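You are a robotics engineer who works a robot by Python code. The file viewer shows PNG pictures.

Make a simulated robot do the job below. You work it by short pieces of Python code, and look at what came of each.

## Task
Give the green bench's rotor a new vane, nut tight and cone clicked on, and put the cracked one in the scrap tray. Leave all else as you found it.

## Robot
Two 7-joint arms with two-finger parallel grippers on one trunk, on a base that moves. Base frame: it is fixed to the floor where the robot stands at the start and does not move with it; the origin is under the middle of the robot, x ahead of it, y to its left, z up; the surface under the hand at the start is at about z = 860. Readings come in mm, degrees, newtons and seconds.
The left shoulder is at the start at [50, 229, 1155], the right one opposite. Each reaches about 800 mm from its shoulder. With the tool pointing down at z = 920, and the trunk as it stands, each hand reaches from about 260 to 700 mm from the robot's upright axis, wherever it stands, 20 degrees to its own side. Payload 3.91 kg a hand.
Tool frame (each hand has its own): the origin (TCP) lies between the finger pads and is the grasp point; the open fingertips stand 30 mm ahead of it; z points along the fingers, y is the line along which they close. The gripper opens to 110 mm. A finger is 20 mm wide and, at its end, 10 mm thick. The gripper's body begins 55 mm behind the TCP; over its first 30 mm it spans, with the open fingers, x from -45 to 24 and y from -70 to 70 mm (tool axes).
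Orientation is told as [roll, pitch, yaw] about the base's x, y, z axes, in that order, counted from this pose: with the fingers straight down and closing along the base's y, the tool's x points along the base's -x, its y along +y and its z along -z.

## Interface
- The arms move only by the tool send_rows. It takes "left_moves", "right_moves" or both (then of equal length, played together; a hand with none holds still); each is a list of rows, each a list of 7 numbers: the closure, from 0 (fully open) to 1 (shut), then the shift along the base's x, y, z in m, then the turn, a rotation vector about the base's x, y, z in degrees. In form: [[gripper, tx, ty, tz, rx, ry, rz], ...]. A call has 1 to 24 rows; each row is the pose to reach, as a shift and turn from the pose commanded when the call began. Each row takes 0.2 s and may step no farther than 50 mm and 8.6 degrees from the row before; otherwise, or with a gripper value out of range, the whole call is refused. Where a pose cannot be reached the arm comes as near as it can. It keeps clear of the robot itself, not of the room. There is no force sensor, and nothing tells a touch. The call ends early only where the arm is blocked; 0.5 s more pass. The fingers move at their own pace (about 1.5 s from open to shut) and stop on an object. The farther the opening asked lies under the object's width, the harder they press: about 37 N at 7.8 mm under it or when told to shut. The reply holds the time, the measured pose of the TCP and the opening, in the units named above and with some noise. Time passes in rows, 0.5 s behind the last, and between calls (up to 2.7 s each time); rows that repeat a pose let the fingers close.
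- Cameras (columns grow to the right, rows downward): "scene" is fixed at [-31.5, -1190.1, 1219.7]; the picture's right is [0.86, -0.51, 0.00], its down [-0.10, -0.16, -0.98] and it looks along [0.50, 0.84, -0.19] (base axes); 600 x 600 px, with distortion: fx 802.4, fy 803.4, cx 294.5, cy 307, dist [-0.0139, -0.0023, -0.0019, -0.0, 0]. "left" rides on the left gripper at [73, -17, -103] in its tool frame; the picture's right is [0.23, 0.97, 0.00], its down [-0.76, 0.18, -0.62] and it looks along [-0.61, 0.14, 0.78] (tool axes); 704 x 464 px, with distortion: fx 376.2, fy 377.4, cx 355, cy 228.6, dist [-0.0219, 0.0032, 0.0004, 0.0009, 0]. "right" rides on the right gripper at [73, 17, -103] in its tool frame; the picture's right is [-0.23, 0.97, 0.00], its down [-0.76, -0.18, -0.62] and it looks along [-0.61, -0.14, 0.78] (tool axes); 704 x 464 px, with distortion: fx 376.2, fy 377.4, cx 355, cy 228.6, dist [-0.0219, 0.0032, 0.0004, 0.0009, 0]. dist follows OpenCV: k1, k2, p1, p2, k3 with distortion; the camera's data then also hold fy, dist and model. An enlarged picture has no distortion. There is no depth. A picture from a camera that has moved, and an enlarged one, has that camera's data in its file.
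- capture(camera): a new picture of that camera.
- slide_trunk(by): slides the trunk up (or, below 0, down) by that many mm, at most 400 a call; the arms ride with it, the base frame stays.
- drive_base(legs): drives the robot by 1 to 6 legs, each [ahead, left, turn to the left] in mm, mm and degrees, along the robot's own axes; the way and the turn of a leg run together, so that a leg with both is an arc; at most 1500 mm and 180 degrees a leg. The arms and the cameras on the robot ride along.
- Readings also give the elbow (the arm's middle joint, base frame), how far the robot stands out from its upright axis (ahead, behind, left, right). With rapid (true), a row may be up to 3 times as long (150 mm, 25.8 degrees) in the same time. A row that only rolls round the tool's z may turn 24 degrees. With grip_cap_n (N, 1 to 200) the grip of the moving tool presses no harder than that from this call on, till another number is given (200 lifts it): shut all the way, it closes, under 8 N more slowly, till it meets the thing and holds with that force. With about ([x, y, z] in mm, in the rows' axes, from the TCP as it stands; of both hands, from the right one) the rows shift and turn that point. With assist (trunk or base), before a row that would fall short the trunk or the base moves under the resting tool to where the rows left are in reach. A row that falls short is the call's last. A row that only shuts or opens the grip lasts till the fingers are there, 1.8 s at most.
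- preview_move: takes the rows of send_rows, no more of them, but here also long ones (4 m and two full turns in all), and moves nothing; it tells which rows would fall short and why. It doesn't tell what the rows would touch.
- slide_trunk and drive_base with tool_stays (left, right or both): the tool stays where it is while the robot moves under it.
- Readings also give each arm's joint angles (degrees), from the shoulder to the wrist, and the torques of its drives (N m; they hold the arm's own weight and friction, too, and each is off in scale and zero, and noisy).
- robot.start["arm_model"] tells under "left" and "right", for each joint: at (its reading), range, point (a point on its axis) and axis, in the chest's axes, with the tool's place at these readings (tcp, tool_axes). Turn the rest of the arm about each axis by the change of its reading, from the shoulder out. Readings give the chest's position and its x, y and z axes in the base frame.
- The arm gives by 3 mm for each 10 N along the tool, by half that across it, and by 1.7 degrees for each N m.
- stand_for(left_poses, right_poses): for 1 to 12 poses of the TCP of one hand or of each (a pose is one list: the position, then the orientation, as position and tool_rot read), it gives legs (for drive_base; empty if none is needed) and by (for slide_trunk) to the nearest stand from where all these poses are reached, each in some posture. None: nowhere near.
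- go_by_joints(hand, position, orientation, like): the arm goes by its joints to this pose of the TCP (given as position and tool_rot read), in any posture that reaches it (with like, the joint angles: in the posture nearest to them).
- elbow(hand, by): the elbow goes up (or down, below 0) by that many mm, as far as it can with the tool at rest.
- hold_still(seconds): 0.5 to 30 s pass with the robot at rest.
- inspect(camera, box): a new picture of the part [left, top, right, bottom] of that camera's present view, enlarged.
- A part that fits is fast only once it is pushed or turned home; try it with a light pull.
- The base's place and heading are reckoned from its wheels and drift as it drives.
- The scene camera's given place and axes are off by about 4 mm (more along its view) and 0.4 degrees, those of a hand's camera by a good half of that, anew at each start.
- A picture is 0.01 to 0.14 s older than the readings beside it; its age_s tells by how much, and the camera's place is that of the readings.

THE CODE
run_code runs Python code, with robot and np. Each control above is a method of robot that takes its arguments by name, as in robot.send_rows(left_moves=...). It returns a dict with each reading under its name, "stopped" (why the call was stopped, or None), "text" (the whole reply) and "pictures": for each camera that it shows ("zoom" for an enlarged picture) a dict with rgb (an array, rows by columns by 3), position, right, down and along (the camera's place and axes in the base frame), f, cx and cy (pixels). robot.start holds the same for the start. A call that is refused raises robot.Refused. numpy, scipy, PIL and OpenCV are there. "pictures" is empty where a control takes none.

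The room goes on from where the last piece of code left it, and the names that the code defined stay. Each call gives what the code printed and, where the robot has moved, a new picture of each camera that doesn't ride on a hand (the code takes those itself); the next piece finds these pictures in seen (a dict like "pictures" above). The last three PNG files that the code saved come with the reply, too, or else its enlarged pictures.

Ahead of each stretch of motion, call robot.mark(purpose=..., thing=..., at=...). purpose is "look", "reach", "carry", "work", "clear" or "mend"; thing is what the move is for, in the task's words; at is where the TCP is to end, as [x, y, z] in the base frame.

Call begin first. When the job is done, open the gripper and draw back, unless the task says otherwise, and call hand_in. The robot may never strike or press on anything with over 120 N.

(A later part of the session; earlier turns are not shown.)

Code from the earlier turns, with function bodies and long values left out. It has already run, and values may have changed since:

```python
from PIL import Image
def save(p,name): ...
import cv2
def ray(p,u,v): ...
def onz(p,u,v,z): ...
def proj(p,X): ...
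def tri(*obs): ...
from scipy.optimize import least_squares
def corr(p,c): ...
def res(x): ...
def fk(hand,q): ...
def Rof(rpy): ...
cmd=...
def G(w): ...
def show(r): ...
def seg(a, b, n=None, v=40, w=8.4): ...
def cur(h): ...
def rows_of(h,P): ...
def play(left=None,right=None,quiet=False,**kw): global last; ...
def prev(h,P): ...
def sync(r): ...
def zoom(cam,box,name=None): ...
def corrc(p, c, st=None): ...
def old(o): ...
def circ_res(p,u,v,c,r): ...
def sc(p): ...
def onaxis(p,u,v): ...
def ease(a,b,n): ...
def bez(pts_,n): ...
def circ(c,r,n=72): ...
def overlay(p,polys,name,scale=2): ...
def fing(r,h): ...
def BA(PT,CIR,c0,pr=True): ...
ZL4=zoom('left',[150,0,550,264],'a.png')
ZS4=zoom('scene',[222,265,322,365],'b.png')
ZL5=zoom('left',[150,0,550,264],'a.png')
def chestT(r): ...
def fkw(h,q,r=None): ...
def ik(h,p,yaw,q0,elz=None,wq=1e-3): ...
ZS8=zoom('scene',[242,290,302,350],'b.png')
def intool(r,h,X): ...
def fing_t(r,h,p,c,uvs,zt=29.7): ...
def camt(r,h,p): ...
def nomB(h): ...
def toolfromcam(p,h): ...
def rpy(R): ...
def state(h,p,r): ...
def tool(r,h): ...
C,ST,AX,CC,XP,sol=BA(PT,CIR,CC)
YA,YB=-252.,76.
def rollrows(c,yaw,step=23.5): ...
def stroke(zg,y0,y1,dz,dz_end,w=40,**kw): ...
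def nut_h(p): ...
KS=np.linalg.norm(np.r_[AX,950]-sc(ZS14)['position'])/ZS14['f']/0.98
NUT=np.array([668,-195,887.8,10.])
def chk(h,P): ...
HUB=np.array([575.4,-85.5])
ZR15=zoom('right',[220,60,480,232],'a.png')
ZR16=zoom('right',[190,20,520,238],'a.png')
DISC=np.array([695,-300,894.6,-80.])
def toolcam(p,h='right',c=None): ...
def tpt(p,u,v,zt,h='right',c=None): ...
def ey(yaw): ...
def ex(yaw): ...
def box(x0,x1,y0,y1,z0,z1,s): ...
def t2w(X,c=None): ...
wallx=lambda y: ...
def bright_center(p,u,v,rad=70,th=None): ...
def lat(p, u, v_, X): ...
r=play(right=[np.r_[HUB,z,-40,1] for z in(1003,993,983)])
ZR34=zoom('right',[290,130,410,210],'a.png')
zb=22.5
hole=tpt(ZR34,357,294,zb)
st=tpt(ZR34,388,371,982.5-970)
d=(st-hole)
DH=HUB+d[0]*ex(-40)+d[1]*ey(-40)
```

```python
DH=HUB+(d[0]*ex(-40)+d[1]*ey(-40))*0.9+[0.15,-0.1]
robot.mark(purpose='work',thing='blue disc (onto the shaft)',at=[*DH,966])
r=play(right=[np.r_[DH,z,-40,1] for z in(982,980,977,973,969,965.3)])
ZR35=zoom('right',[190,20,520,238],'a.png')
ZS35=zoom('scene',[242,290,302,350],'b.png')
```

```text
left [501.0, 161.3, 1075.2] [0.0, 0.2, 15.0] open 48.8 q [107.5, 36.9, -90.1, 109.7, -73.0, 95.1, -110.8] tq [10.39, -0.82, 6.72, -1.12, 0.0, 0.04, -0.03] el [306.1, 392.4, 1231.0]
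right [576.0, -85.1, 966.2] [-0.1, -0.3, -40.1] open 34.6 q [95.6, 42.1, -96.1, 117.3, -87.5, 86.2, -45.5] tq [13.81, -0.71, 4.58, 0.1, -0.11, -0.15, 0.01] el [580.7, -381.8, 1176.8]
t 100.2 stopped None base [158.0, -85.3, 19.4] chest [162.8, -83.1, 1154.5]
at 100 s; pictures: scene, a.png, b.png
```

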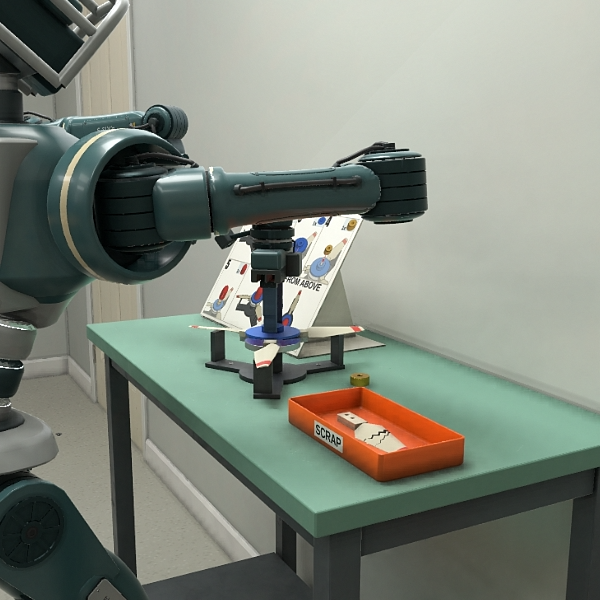

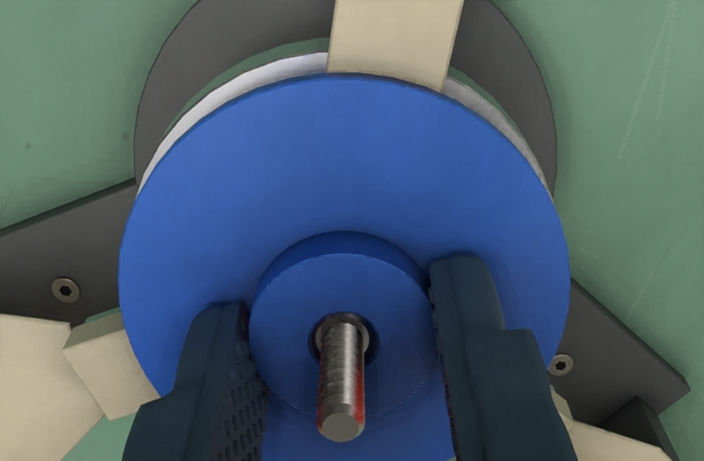

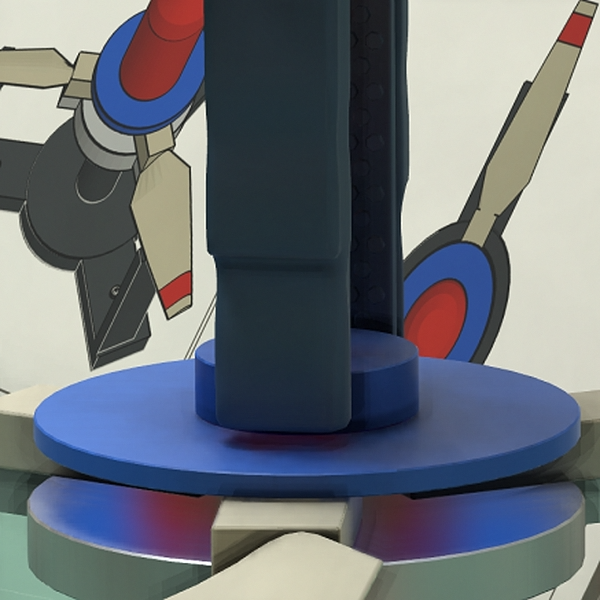

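```python
robot.mark(purpose='clear',thing='blue disc',at=[*DH,1005])
r=play(right=[np.r_[DH,965.3,-40,G(50)],np.r_[DH,978,-40,G(50)],np.r_[DH,1000,-38,G(50)]],quiet=True)
robot.mark(purpose='reach',thing='nut',at=[*NUT[:2],891.5])
P=bez([cur('right'),[*DH,1060,-30,G(50)],[*NUT[:2],1040,3,G(48)],[*NUT[:2],905,10,G(48)]],11)
chk('right',P);print(np.array(P).round())
r=play(right=P)
ZR36=zoom('right',[220,60,480,232],'a.png')
ZS36=zoom('scene',[242,290,302,350],'b.png')
```

```text
11 rows, max step 29.6 7.1
[[ 578.  -85. 1009.  -36.    1.]
 [ 581.  -89. 1019.  -34.    1.]
 [ 588.  -98. 1028.  -30.    1.]
 [ 600. -112. 1032.  -24.    1.]
 [ 615. -130. 1030.  -17.    1.]
 [ 630. -149. 1020.  -10.    1.]
 [ 645. -167. 1002.   -3.    1.]
 [ 656. -181.  978.    2.    1.]
 [ 664. -190.  952.    6.    1.]
 [ 667. -194.  926.    9.    1.]
 [ 668. -195.  905.   10.    1.]]
left [500.9, 161.4, 1075.2] [-0.1, 0.2, 15.0] open 48.8 q [107.5, 37.0, -90.2, 109.8, -73.1, 95.0, -110.8] tq [10.77, -0.77, 6.51, -1.17, -0.01, 0.02, -0.07] el [309.8, 391.2, 1234.7]
right [667.8, -196.6, 905.0] [0.1, 0.1, 9.8] open 48.6 q [86.9, 58.6, -97.3, 106.6, -94.2, 80.9, -122.0] tq [14.25, 0.14, 4.8, 0.7, -0.12, 0.04, 0.17] el [536.8, -461.8, 1142.9]
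t 104.2 stopped None base [158.0, -85.3, 19.4] chest [162.9, -83.1, 1155.7]
at 104 s; pictures: scene, a.png, b.png
```

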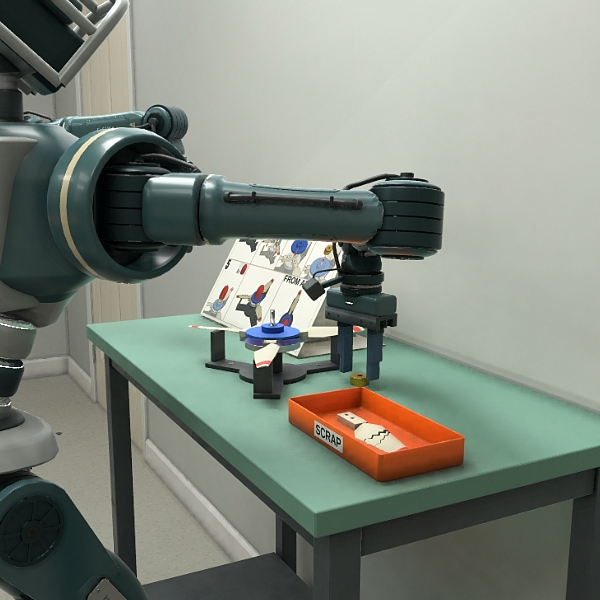

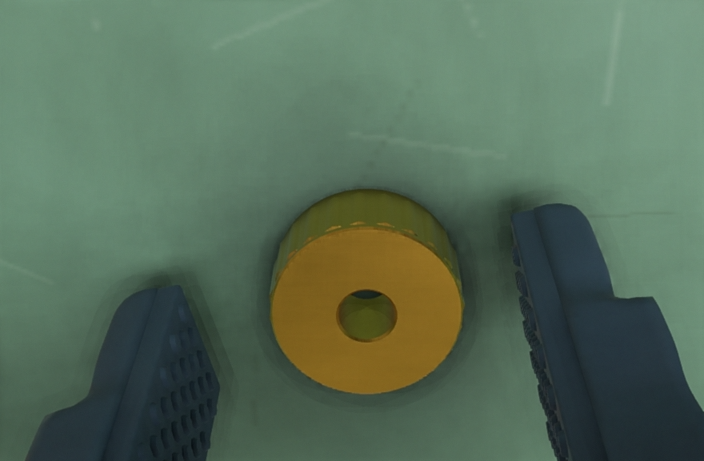

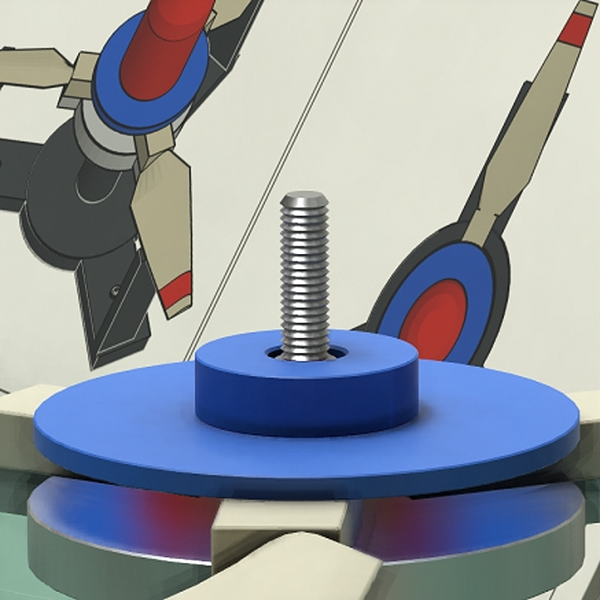

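```python
n_=tpt(ZR36,367,315,905-873.3);print(n_.round(2),'before',tpt(ZR15,358,353,18.5).round(2))
NP=NUT[:2]+n_[0]*ex(10)+n_[1]*ey(10);print(NP)
r=play(right=[np.r_[NP,897,10,G(44)],np.r_[NP,892,10,G(42)],np.r_[NP,892,10,1]],quiet=True);print(r['right_opening'],r['right_position'])
ZR37=zoom('right',[220,60,480,232],'c.png')
if 27<r['right_opening']<31:
    robot.mark(purpose='carry',thing='nut',at=[*HUB,981])
    HN=HUB+[0.6,0.3]
    P=[np.r_[NP,899,10,1]]
    P+=bez([P[-1],[*NP,1045,25,1],[*HN,1050,58,1],[*HN,1006,76,1]],12)
    chk('right',P)
    r=play(right=P)
    ZR38=zoom('right',[290,110,410,210],'a.png')
    ZS38=zoom('scene',[242,280,302,340],'b.png')
```

```text
[-3.05  0.92 31.7 ] before [-1.33 -0.01 18.5 ]
[ 670.84807768 -193.56759656]
29.0 [671.7, -193.1, 892.4]
13 rows, max step 27.5 7.9
left [501.0, 161.3, 1075.2] [0.0, 0.3, 15.0] open 48.8 q [107.5, 36.9, -90.1, 109.7, -73.0, 95.1, -110.8] tq [10.3, -0.5, 6.54, -1.16, -0.01, 0.03, -0.06] el [306.7, 393.4, 1230.8]
right [576.7, -84.3, 1005.5] [-0.1, -0.1, 76.3] open 29.0 q [96.3, 42.3, -89.5, 116.9, -83.8, 92.0, -162.0] tq [14.4, -0.29, 4.7, -0.42, -0.15, -0.06, 0.1] el [577.0, -385.3, 1181.0]
t 108.3 stopped None base [158.0, -85.3, 19.4] chest [163.3, -82.5, 1154.5]
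at 108 s; pictures: scene, c.png, a.png, b.png
```

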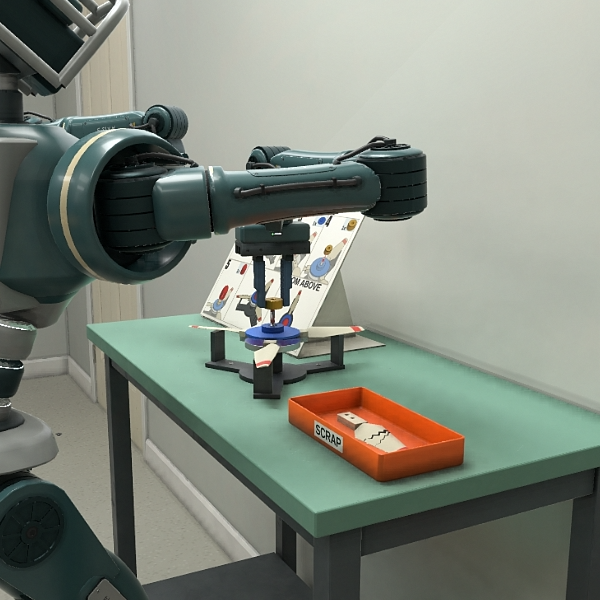

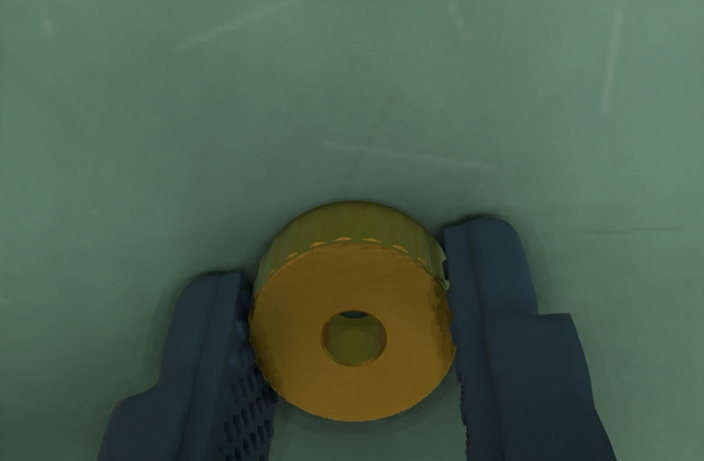

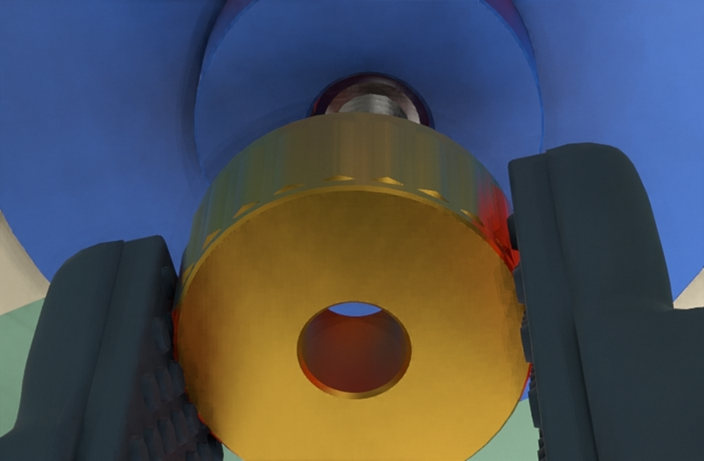

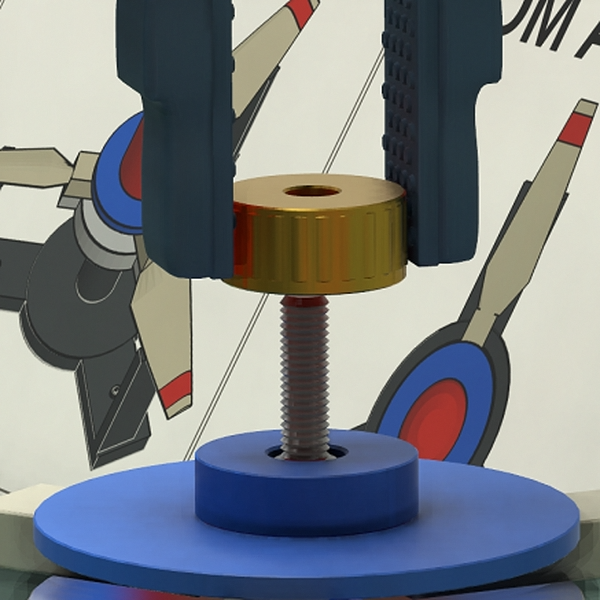

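```python
nh=tpt(ZR38,354,349,18.7);print('nut',nh.round(2))
def fitc(pts,r=None):
    P=np.array(pts)[:,:2]
    f=lambda x: np.linalg.norm(P-x[:2],axis=1)-(r if r else x[2])
    s=least_squares(f,np.r_[P.mean(0)-[3,0],5][:2 if r else 3]);return s.x.round(2),np.abs(s.fun).max().round(2)
ZR38b=zoom('right',[230,10,490,182],'a.png')
print('boss hole',fitc([tpt(ZR38,u_,v_,1006-944) for u_,v_ in((371,71),(311,113),(433,122),(330,84),(414,88))]))
print('shaft',fitc([tpt(ZR38,u_,v_,1006-942.5) for u_,v_ in((371,81),(325,108),(420,114))]))
v=sc(ZS38)
print('scene lateral',(lat(v,311,191,np.r_[AX,987])-lat(sc(ZS36),303,197,np.r_[AX,970])).round(2))
```

```text
nut [ 1.25 -0.07 18.7 ]
boss hole (array([0.38, 0.97, 6.45]), np.float64(0.07))
shaft (array([-0.23,  0.88,  5.35]), np.float64(0.0))
scene lateral [ 1.2  -0.62  0.12]
at 108 s; pictures: a.png
```

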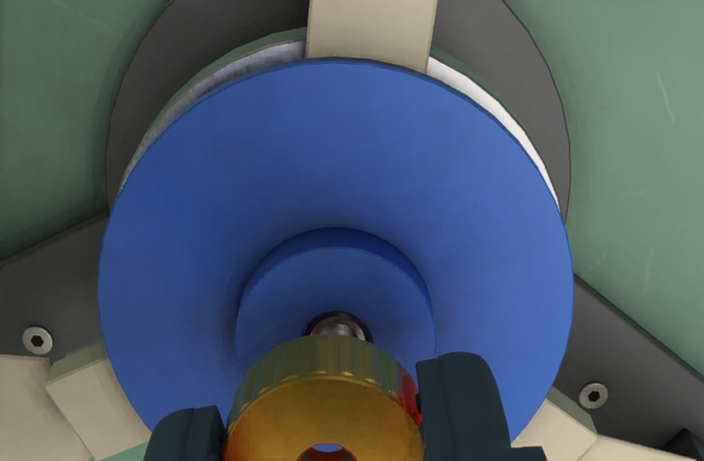

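```python
HN2=HN+(-1.1)*ex(76)+1.0*ey(76);print(HN2)
robot.mark(purpose='work',thing='nut (onto the stud)',at=[*HN2,979])
r=play(right=[np.r_[HN2,z,76,1] for z in(1005,1003,1000.5,997,991,984,979)])
ZR39=zoom('right',[290,110,410,210],'a.png')
ZS39=zoom('scene',[242,290,302,350],'b.png');print(nut_h(ZS39),'tight was ~252')
```

```text
[575.29581836 -83.89075281]
left [501.1, 161.5, 1075.2] [-0.1, 0.3, 15.0] open 48.8 q [107.6, 36.9, -90.1, 109.7, -73.0, 95.1, -110.8] tq [10.6, -0.84, 6.48, -0.93, -0.02, 0.0, -0.05] el [306.7, 393.4, 1230.8]
right [575.5, -83.4, 981.0] [0.0, -0.2, 76.2] open 29.0 q [93.6, 42.3, -91.1, 117.4, -87.1, 89.8, -161.5] tq [13.38, -0.53, 4.1, 0.18, 0.03, 0.34, 0.08] el [578.8, -386.0, 1169.1]
t 110.0 stopped None base [158.0, -85.3, 19.4] chest [163.3, -82.4, 1154.6]
218 tight was ~252
at 110 s; pictures: scene, a.png, b.png
```

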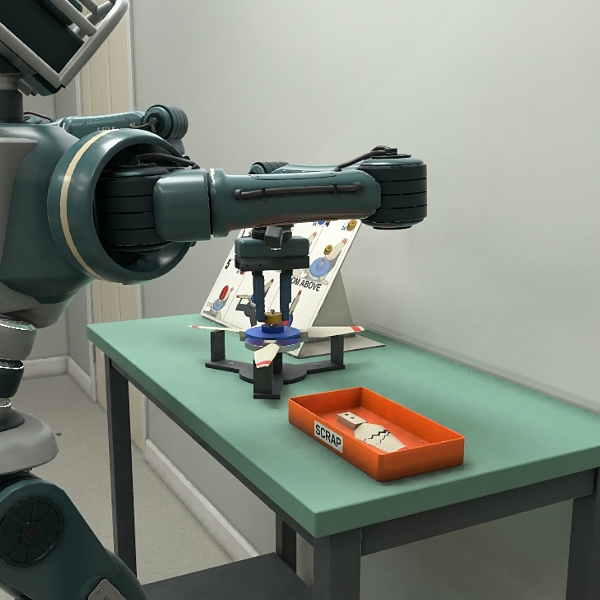

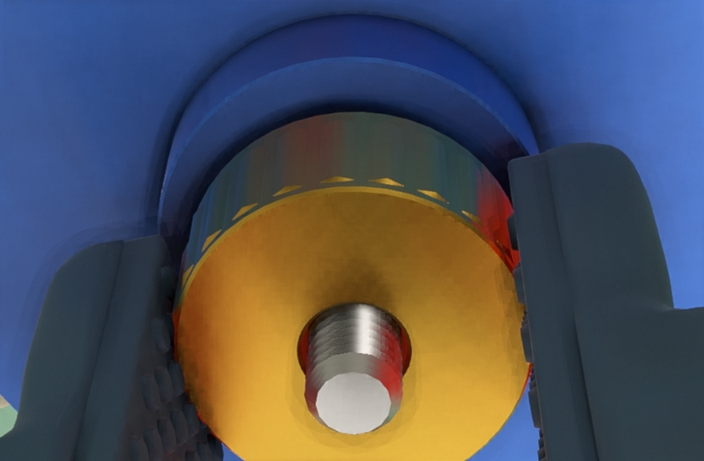

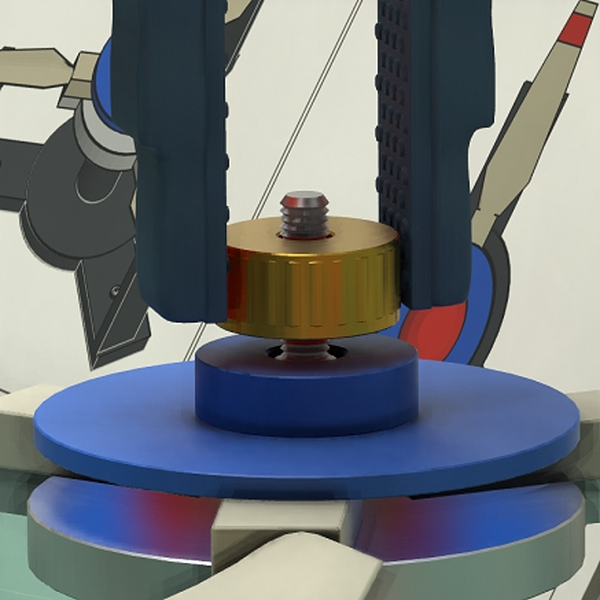

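```python
robot.mark(purpose='work',thing='nut (screw on)',at=[*HUB,979])
P=[np.r_[HUB,979,68,1]];P+=rollrows(P[-1],YA,22)
r=play(right=P)
ZR40=zoom('right',[290,110,410,210],'a.png')
ZS40=zoom('scene',[242,290,302,350],'b.png');print(nut_h(ZS40),'tight',nut_h(ZS8))
```

```text
left [501.0, 161.9, 1075.3] [-0.1, 0.3, 15.0] open 48.8 q [107.8, 36.9, -90.0, 109.5, -72.7, 95.3, -110.9] tq [10.32, -1.18, 6.49, -1.2, -0.05, -0.06, -0.09] el [308.6, 393.3, 1232.0]
right [575.8, -82.3, 979.7] [-0.1, -0.3, 107.8] open 28.9 q [100.9, 42.0, -99.2, 117.5, -83.7, 84.3, 166.2] tq [13.64, 1.99, 3.55, -0.13, -0.24, 1.61, 0.15] el [577.6, -385.6, 1193.4]
t 113.5 stopped None base [158.0, -85.3, 19.4] chest [163.2, -83.4, 1153.1]
263 tight 283
at 114 s; pictures: scene, a.png, b.png
```

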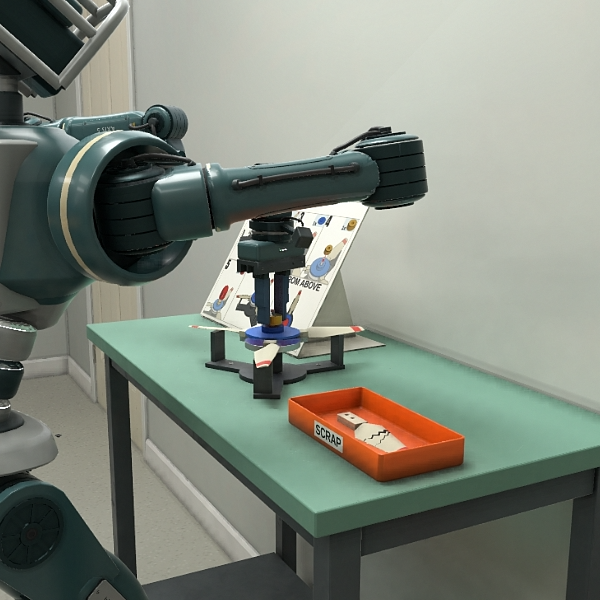

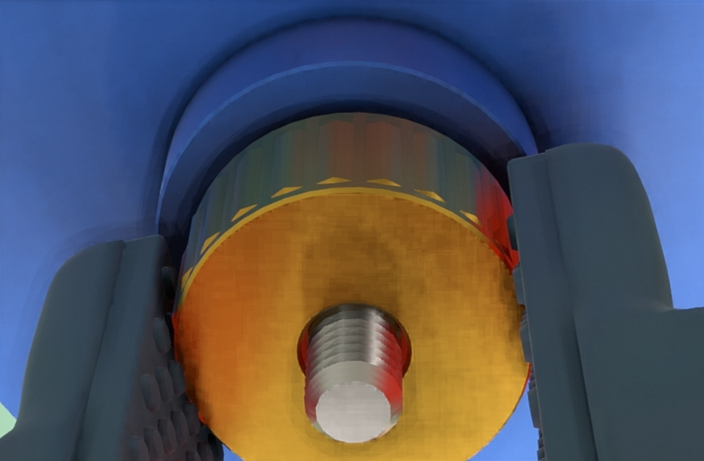

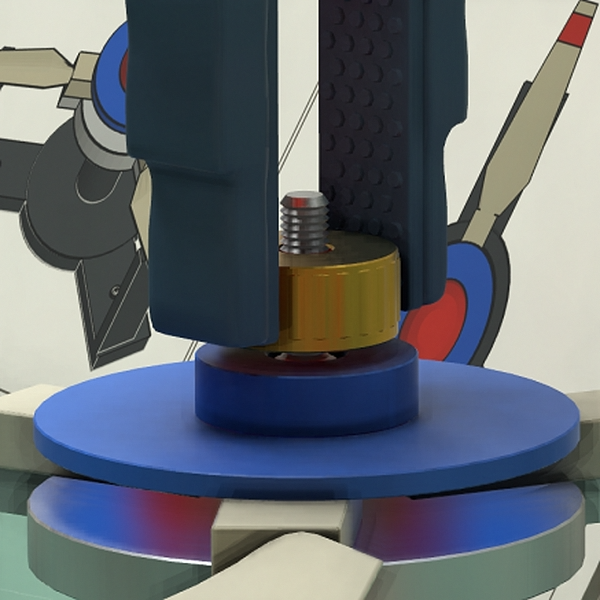

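```python
HUB=np.array([575.4,-85.0])
for zg in(978.6,977.6):
    r=stroke(zg,YB,YA,-0.5,-1.0)
    ZSn=zoom('scene',[242,290,302,350],'b.png');h=nut_h(ZSn);print('above tight',(283-h)*KS)
    if r['stopped'] or abs(r['right_joint torques'][6])>0.4: break
ZR41=zoom('right',[290,110,410,210],'a.png')
```

```text
grip [574.9, -85.8, 978.9] 28.8 [13.86, -0.62, 4.27, 0.51, 0.27, -0.16, 0.14]
end [575.3, -85.0, 976.3] [0.0, 0.1, 108.1] 28.5 [15.62, -0.3, 5.27, -0.18, -0.17, -0.11, 0.04] [100.4, 41.9, -99.3, 117.5, -84.2, 84.6, 166.0] 121.9
above tight 2.1239331630813805
grip [574.9, -84.9, 976.7] 28.5 [14.53, -0.78, 4.31, 0.29, -0.34, -0.03, 0.21]
end [574.3, -85.4, 976.7] [-0.2, 0.0, 108.0] 28.4 [16.73, 0.85, 5.35, -0.09, 0.28, 0.84, 0.08] [100.0, 42.1, -98.8, 117.7, -84.6, 84.7, 166.3] 130.6
above tight 0.9802768444990988
at 131 s; pictures: scene, b.png, a.png
```

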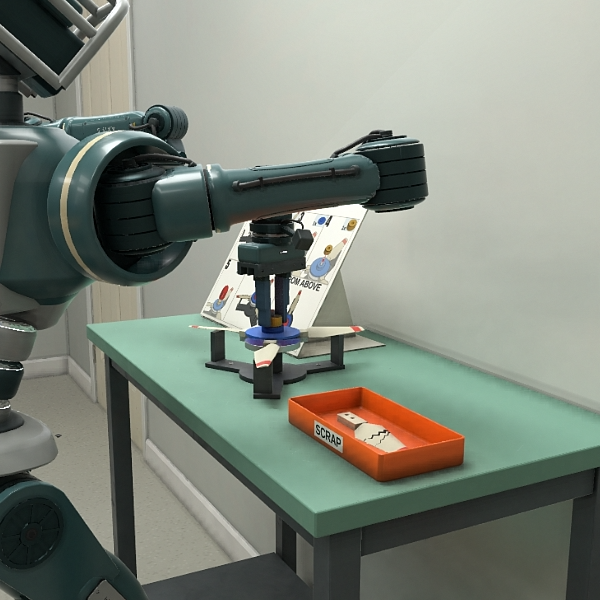

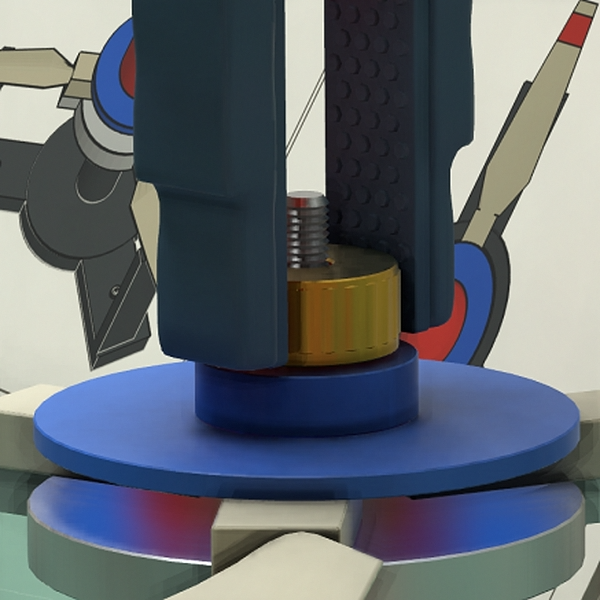

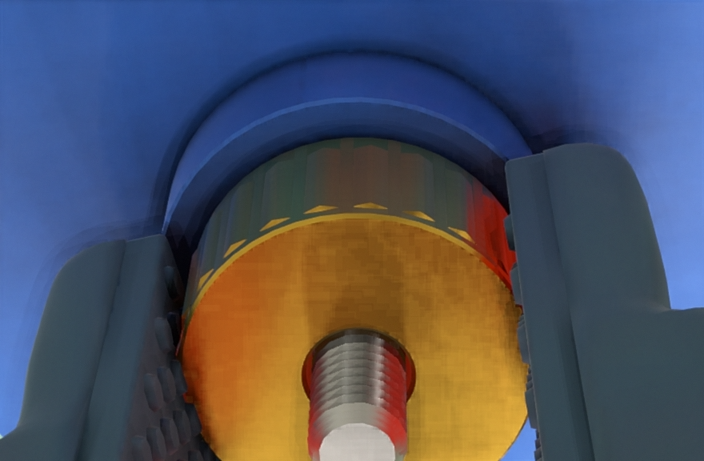

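```python
r=stroke(976.9,YB,YB-235,-0.4,-0.8)
ZK=[zoom('right',[290,110,410,210],'a.png')]
for i in range(4):
    if abs(r['right_joint torques'][6])>0.35: break
    c=cur('right');r=play(right=[c+[0,0,0,-11.5,0],c+[0,0,0,-23,0]],quiet=True)
    print(cmd['right']['yaw'],r['right_tool_rot'],r['right_joint torques'],r['right_opening'],r['stopped'])
    ZK.append(zoom('right',[290,110,410,210],'b.png'))
ZSn=zoom('scene',[242,290,302,350],'c.png')
```

```text
grip [575.2, -84.4, 978.7] 28.4 [12.87, -0.66, 4.12, -0.1, -0.29, -0.04, 0.12]
end [576.5, -84.9, 977.8] [-0.1, 0.2, -159.1] 28.4 [13.13, -0.36, 4.1, 0.33, -0.03, -0.05, 0.14] [97.6, 42.2, -96.0, 117.4, -85.4, 86.5, 73.3] 138.3
-182.0 [-0.1, 0.0, 177.9] [12.6, -0.85, 4.15, 0.25, 0.38, -0.41, 0.17] 28.4 None
-205.0 [-0.1, 0.2, 155.2] [12.46, -1.18, 3.91, 0.49, 0.42, -0.49, 0.28] 28.4 None
-228.0 [-0.1, 0.3, 132.6] [12.73, -1.2, 4.01, 0.66, 0.34, -0.39, 0.56] 28.4 None
at 141 s; pictures: scene, a.png, b.png, c.png
```

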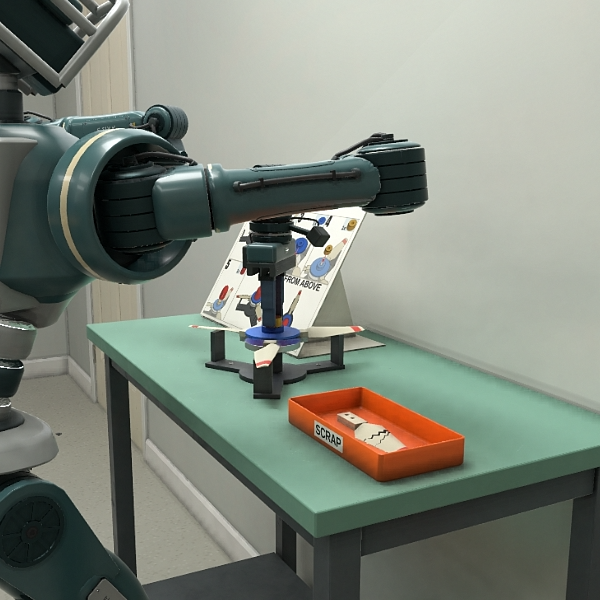

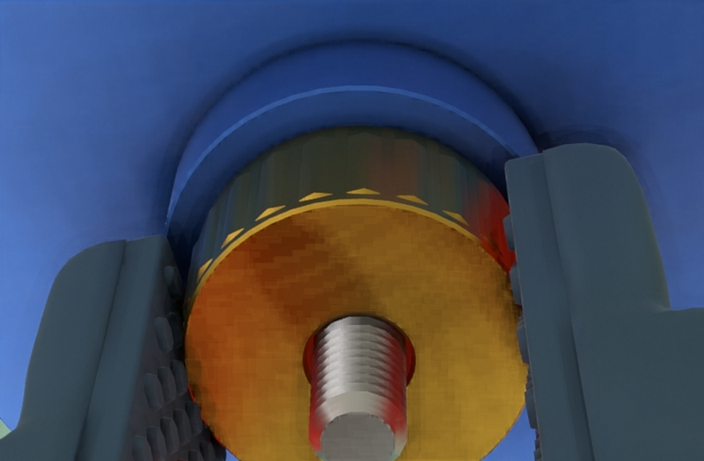

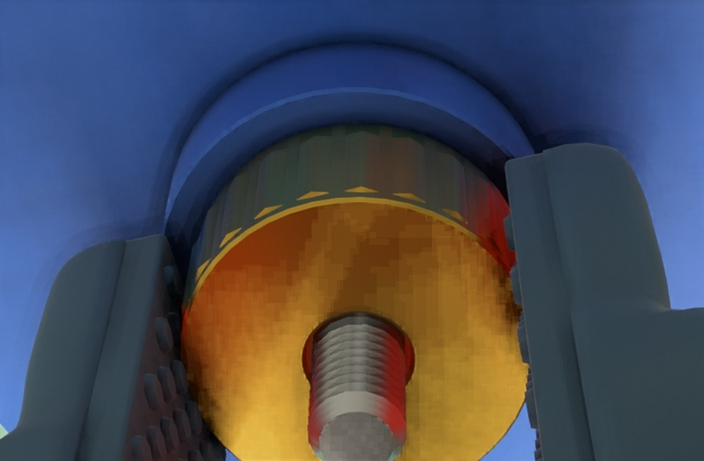

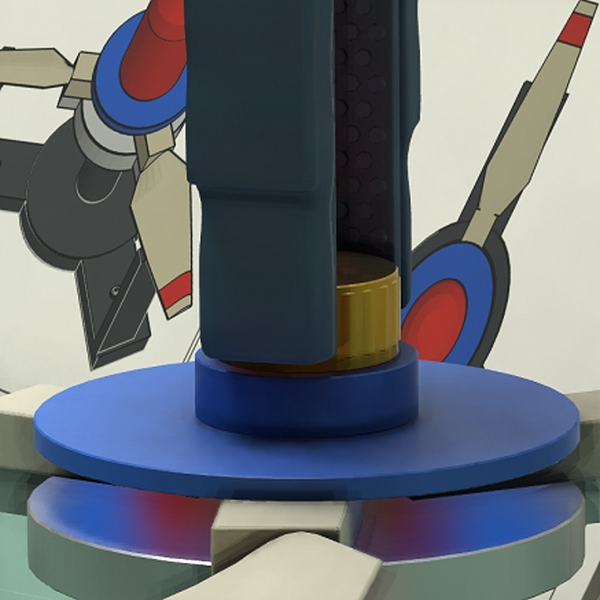

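```python
for i in range(2):
    c=cur('right');r=play(right=[c+[0,0,0,-5.5,0],c+[0,0,0,-11,0]],quiet=True)
    print(cmd['right']['yaw'],r['right_tool_rot'],r['right_joint torques'],r['right_opening'],r['stopped'],r['right_joint angles'][6])
    ZK.append(zoom('right',[290,110,410,210],'ab'[i]+'.png'))
    if r['stopped'] or r['right_joint torques'][6]>1.0: break
ZSn=zoom('scene',[242,290,302,350],'c.png');print(nut_h(ZSn))
```

```text
-239.0 [-0.1, 0.0, 121.5] [12.87, -0.43, 4.0, -0.3, 0.06, -0.04, 0.68] 28.5 None 152.8
-250.0 [-0.3, 0.0, 111.1] [13.41, 0.62, 3.71, 0.39, 0.52, 0.34, 0.8] 28.7 None 163.3
284
at 142 s; pictures: scene, a.png, b.png, c.png
```

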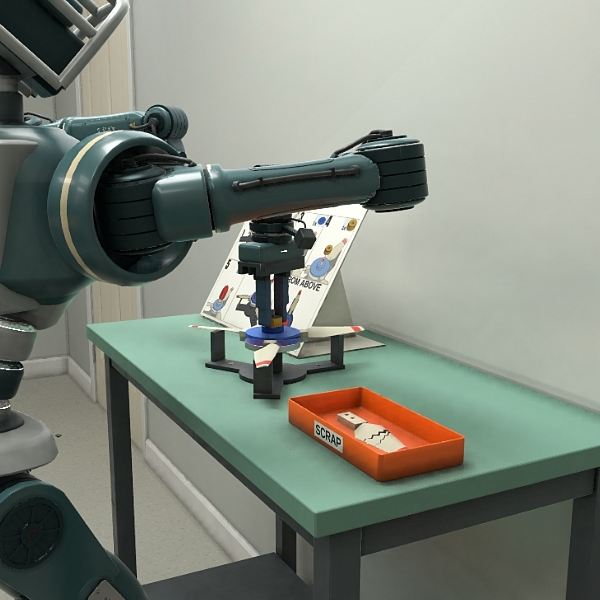

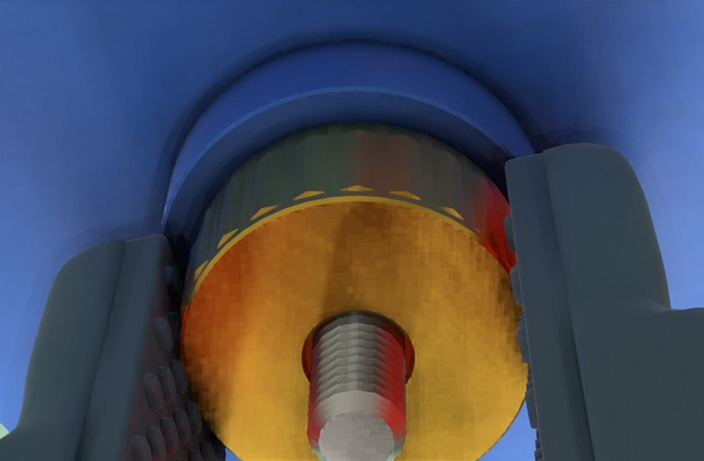

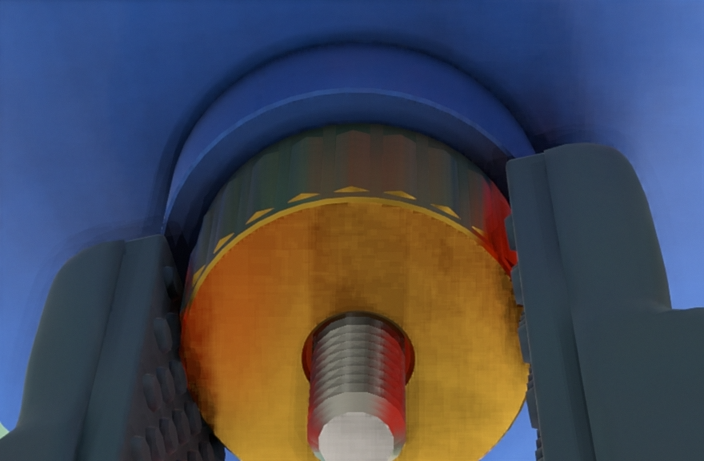

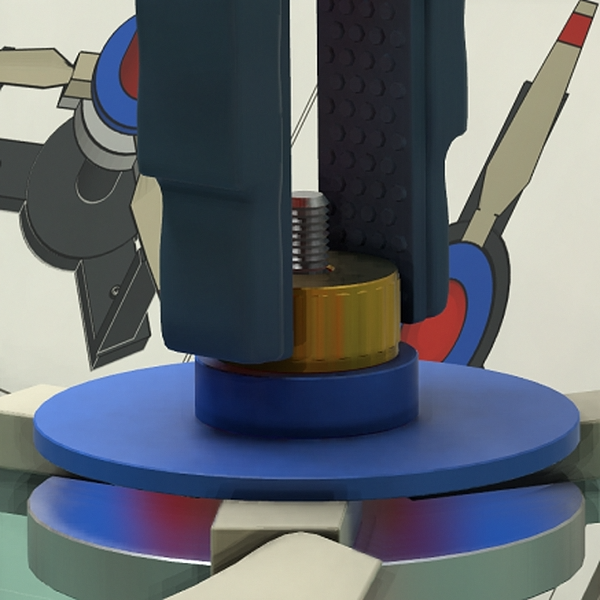

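```python
from scipy import ndimage as ndi
def vshift(a,b,box):
    x0,y0,x1,y1=box;f=lambda p: ndi.gaussian_filter(p['rgb'].astype(float),1.0)
    A_,B_=f(a),f(b)
    ga=np.abs(np.gradient(A_,axis=0)).sum(2);gb=np.abs(np.gradient(B_,axis=0)).sum(2)
    ss=np.arange(-10,10.01,.05);sc_=[]
    for s in ss:
        t=ndi.shift(gb[y0-15:y1+15,x0:x1],(-s,0),order=1)[15:-15];u=ga[y0:y1,x0:x1]
        sc_.append(np.corrcoef(t.ravel(),u.ravel())[0,1])
    return ss[int(np.argmax(sc_))].round(2),max(sc_).round(2)
print('nut top edge',vshift(ZS8,ZSn,(310,272,385,296)),'nut bottom',vshift(ZS8,ZSn,(310,352,385,368)),'stud',vshift(ZS8,ZSn,(298,186,316,212)),'disc',vshift(ZS8,ZSn,(400,450,560,490)),'hub',vshift(ZS8,ZSn,(420,520,570,575)))
im=np.hstack([ZS8['rgb'][170:440,270:440],ZSn['rgb'][170:440,270:440]]);Image.fromarray(im).resize((1020,810),Image.LANCZOS).save('a.png')
```

```text
nut top edge (np.float64(0.65), np.float64(0.93)) nut bottom (np.float64(0.7), np.float64(0.87)) stud (np.float64(0.0), np.float64(0.99)) disc (np.float64(0.45), np.float64(0.99)) hub (np.float64(0.0), np.float64(1.0))
at 142 s; pictures: a.png
```

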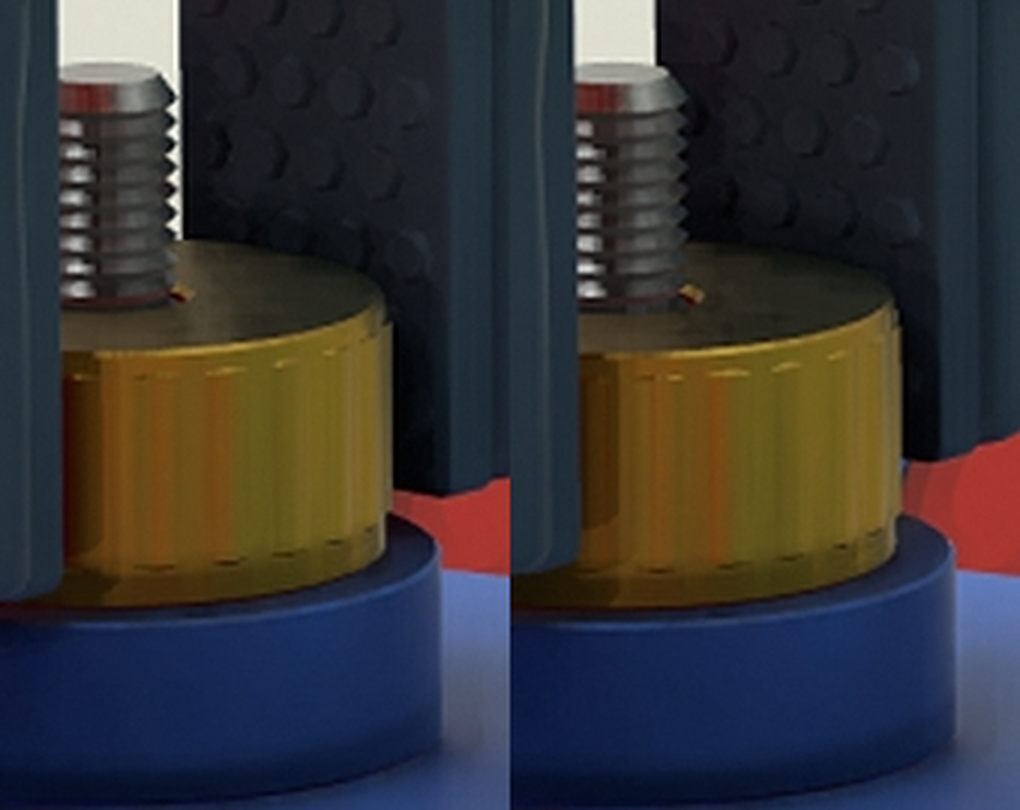

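```python
robot.mark(purpose='clear',thing='nut',at=[620,-330,1100])
c=cur('right')
r=play(right=[np.r_[c[:4],G(50)],np.r_[c[:2],990,c[3],G(56)],np.r_[c[:2],1012,c[3]+3,G(64)]],quiet=True)
PR=bez([cur('right'),[*HUB,1080,-240,G(80)],[600,-220,1100,-225,G(100)],[620,-330,1100,-205,0]],11)
c=cur('left');CH=np.array([575.4,-84.6])
PL=[c]*3+bez([c,[545,10,1080,15,1],[*CH,1075,15,1],[*CH,1012,15,1]],12)
chk('right',PR);chk('left',PL)
n=len(PL);PRx=PR+[PR[-1]]*(n-len(PR))
print([round(float(np.linalg.norm(a[:2]-b[:2]))) for a,b in zip(PL,PRx)])
pv=robot.preview_move(left_moves=rows_of('left',PL),right_moves=rows_of('right',PRx))['text'];print(pv)
if 'every row' in pv:
    robot.mark(purpose='carry',thing='cone',at=[*CH,970])
    r=play(left=PL,right=PR)
    ZL42=zoom('left',[150,0,550,264],'a.png')
    ZS42=zoom('scene',[222,265,322,365],'b.png')
```

```text
11 rows, max step 37.1 5.4
15 rows, max step 35.3 0.0
[258, 263, 275, 272, 270, 270, 271, 272, 274, 274, 274, 261, 253, 250, 249]
every row is in reach
left [575.5, -86.2, 1013.6] [-0.2, 0.0, 15.1] open 48.8 q [101.3, -9.2, -93.9, 77.2, -77.8, 86.8, -98.6] tq [11.47, 1.83, 6.66, -0.31, 0.01, -0.04, 0.0] el [437.0, 183.7, 1217.5]
right [621.4, -332.0, 1098.0] [0.0, -0.1, 154.9] open 108.3 q [109.4, 81.5, -85.2, 114.3, -76.8, 110.5, 80.0] tq [8.56, -3.91, 4.26, -0.53, -0.12, -0.06, 0.1] el [447.8, -548.2, 1178.5]
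t 146.8 stopped None base [158.0, -85.3, 19.4] chest [161.9, -84.2, 1156.0]
at 147 s; pictures: scene, a.png, b.png
```

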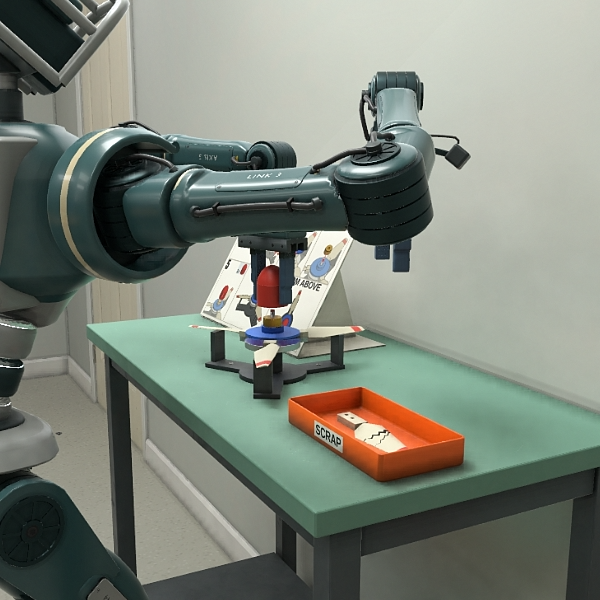

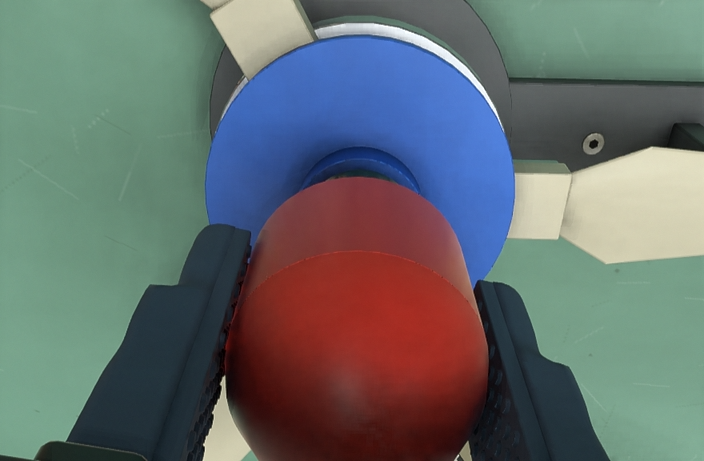

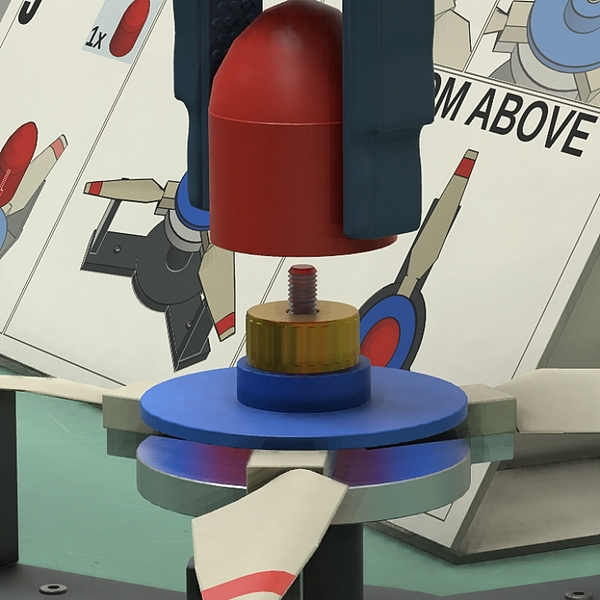

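```python
def disc_center(p,zt,h='left'):
    im=p['rgb'].astype(float);m=((im[...,2]>im[...,0]*1.6)&(im[...,2]>im[...,1]*1.3)&(im[...,2]>110)).astype(np.uint8)
    m=cv2.morphologyEx(m,cv2.MORPH_OPEN,np.ones((3,3),np.uint8))
    cs=max(cv2.findContours(m,cv2.RETR_EXTERNAL,cv2.CHAIN_APPROX_NONE)[0],key=len)[:,0]
    X=np.array([tpt(p,u_,v_,zt,h)[:2] for u_,v_ in cs[::3]]);X=X[np.linalg.norm(X,axis=1)>39]
    s=least_squares(lambda x:np.linalg.norm(X-x[:2],axis=1)-x[2],[0,0,44],loss='cauchy',f_scale=.2);return s.x.round(2)
d4=disc_center(ZL4,970-933.4);d5=disc_center(ZL5,988-933.4);dn=disc_center(ZL42,1012-933.4);print(d4,d5,dn)
```

```text
[ 0.7  -0.86 43.81] [ 1.87 -0.62 43.85] [ 0.83 -0.59 43.62]
at 147 s; pictures: none, as the robot has not moved
```

```python
robot.mark(purpose='work',thing='cone (click on)',at=[*CH,968])
r=play(left=[np.r_[CH,z,15,1] for z in(1006,997,988,981,976,972,968,965)])
ZL43=zoom('left',[150,0,550,264],'a.png')
ZS43=zoom('scene',[222,265,322,365],'b.png')
print('cone shoulder',vshift(ZS4,ZS43,(225,268,330,298)),'bottom',vshift(ZS4,ZS43,(225,398,330,422)),'finger',vshift(ZS4,ZS43,(350,385,415,408)))
```

```text
left [575.2, -83.9, 970.4] [-0.1, 0.1, 15.1] open 48.8 q [97.3, -9.6, -97.4, 77.6, -80.9, 83.2, -98.2] tq [8.6, -0.19, 4.14, -0.03, 0.13, 0.27, -0.09] el [439.6, 182.6, 1194.1]
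right [621.4, -330.3, 1097.7] [-0.1, -0.1, 154.9] open 108.3 q [109.4, 81.5, -85.1, 114.4, -76.7, 110.5, 80.1] tq [8.67, -2.85, 4.2, -0.57, -0.16, -0.06, 0.11] el [447.1, -548.7, 1179.3]
t 148.5 stopped None base [158.0, -85.3, 19.4] chest [161.4, -84.1, 1156.1]
cone shoulder (np.float64(-0.45), np.float64(0.95)) bottom (np.float64(0.25), np.float64(0.97)) finger (np.float64(-0.3), np.float64(0.99))
at 149 s; pictures: scene, a.png, b.png
```

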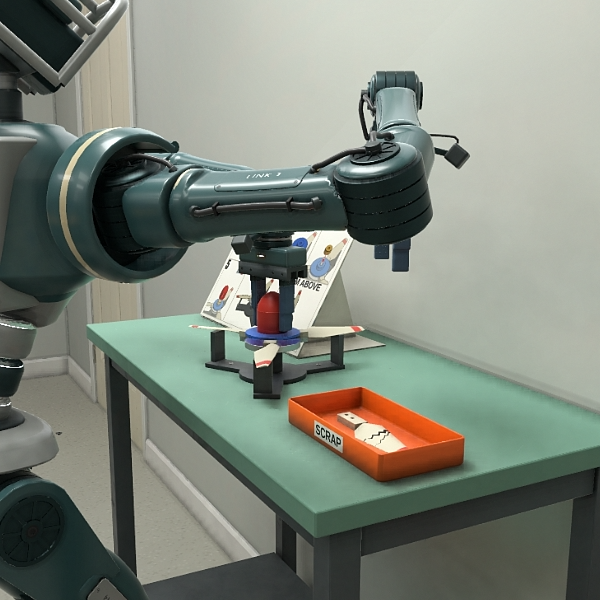

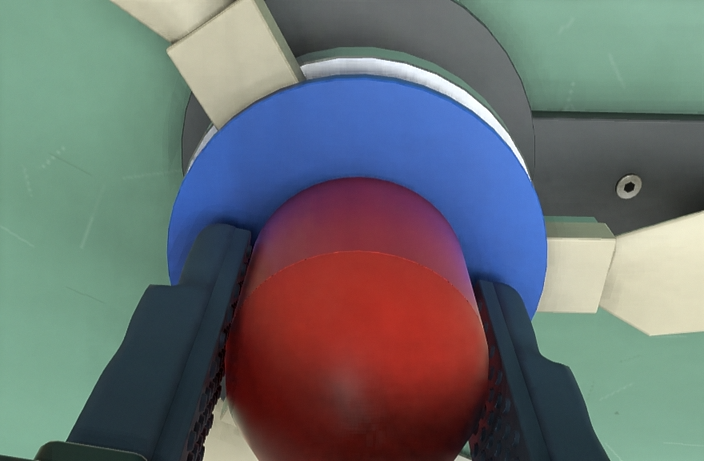

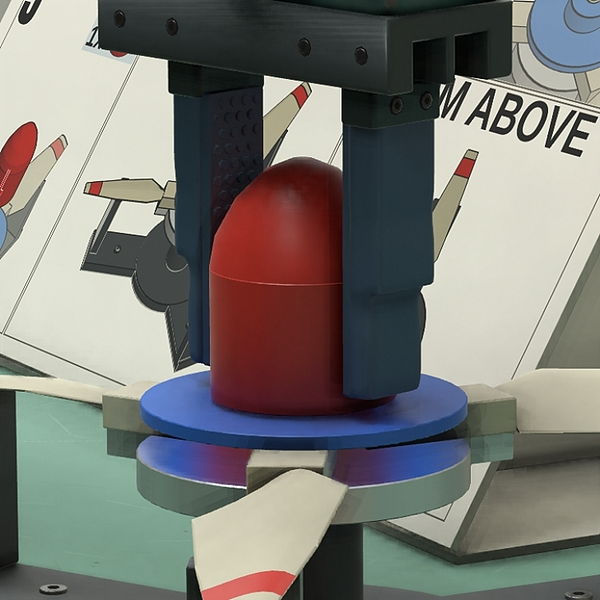

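```python
r=play(left=[np.r_[CH,z,15,1] for z in(969,972.6)])
ZS44=zoom('scene',[222,265,322,365],'b.png')
print('cone shoulder',vshift(ZS4,ZS44,(225,268,330,298)),'bottom',vshift(ZS4,ZS44,(225,398,330,422)),'finger',vshift(ZS4,ZS44,(350,385,415,408)))
```

```text
left [575.2, -84.3, 973.8] [-0.2, 0.0, 15.1] open 48.8 q [97.7, -9.3, -97.0, 78.0, -80.7, 83.4, -98.0] tq [12.16, 1.03, 6.88, -0.64, 0.07, 0.04, -0.07] el [441.6, 184.5, 1194.1]
right [621.7, -330.4, 1097.9] [-0.1, -0.1, 154.8] open 108.3 q [109.5, 81.5, -85.1, 114.4, -76.7, 110.5, 80.1] tq [8.23, -3.44, 4.03, -0.31, -0.23, -0.13, 0.07] el [447.1, -548.7, 1179.3]
t 149.4 stopped None base [157.9, -85.3, 19.4] chest [161.6, -84.1, 1156.0]
cone shoulder (np.float64(6.1), np.float64(0.07)) bottom (np.float64(-0.4), np.float64(0.63)) finger (np.float64(-7.3), np.float64(0.02))
at 149 s; pictures: scene, b.png
```

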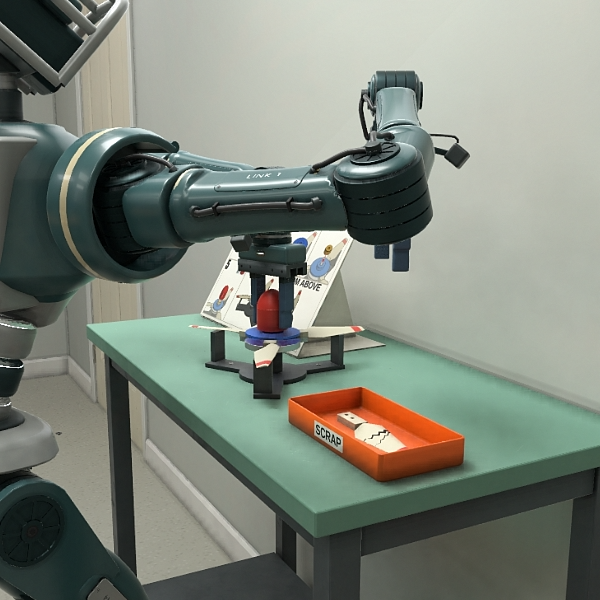

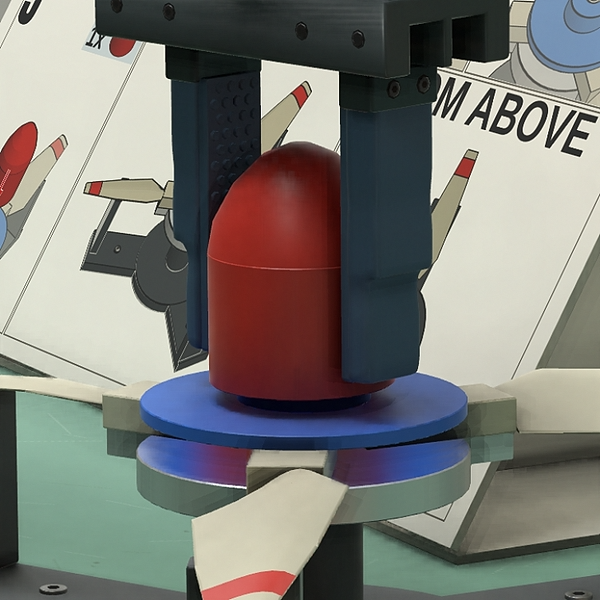

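```python
robot.mark(purpose='work',thing='cone (click on)',at=[*CH,968])
r=play(left=[np.r_[CH+[0.3,-0.2],z,15,1] for z in(970,967,964,960.5)])
ZS45=zoom('scene',[222,265,322,365],'b.png');ZS45b=zoom('scene',[242,290,302,350],'c.png')
print('cone shoulder',vshift(ZS4,ZS45,(225,268,330,298)),'bottom',vshift(ZS4,ZS45,(225,398,330,422)),'finger',vshift(ZS4,ZS45,(350,385,415,408)))
```

```text
left [574.4, -84.6, 969.3] [0.0, 0.1, 15.1] open 48.8 q [97.2, -9.7, -97.4, 77.4, -81.1, 83.2, -98.2] tq [5.8, -0.3, 1.87, 0.61, -0.18, -1.04, 0.0] el [439.6, 183.1, 1192.5]
right [621.0, -330.5, 1099.4] [-0.1, 0.0, 154.9] open 108.3 q [109.4, 81.5, -85.2, 114.4, -76.8, 110.5, 80.1] tq [7.96, -3.36, 4.34, -0.22, -0.24, -0.2, 0.11] el [447.1, -548.7, 1179.3]
t 150.4 stopped None base [157.9, -85.2, 19.4] chest [161.0, -83.6, 1156.4]
cone shoulder (np.float64(0.05), np.float64(0.99)) bottom (np.float64(0.3), np.float64(0.98)) finger (np.float64(0.05), np.float64(0.99))
at 150 s; pictures: scene, b.png, c.png
```

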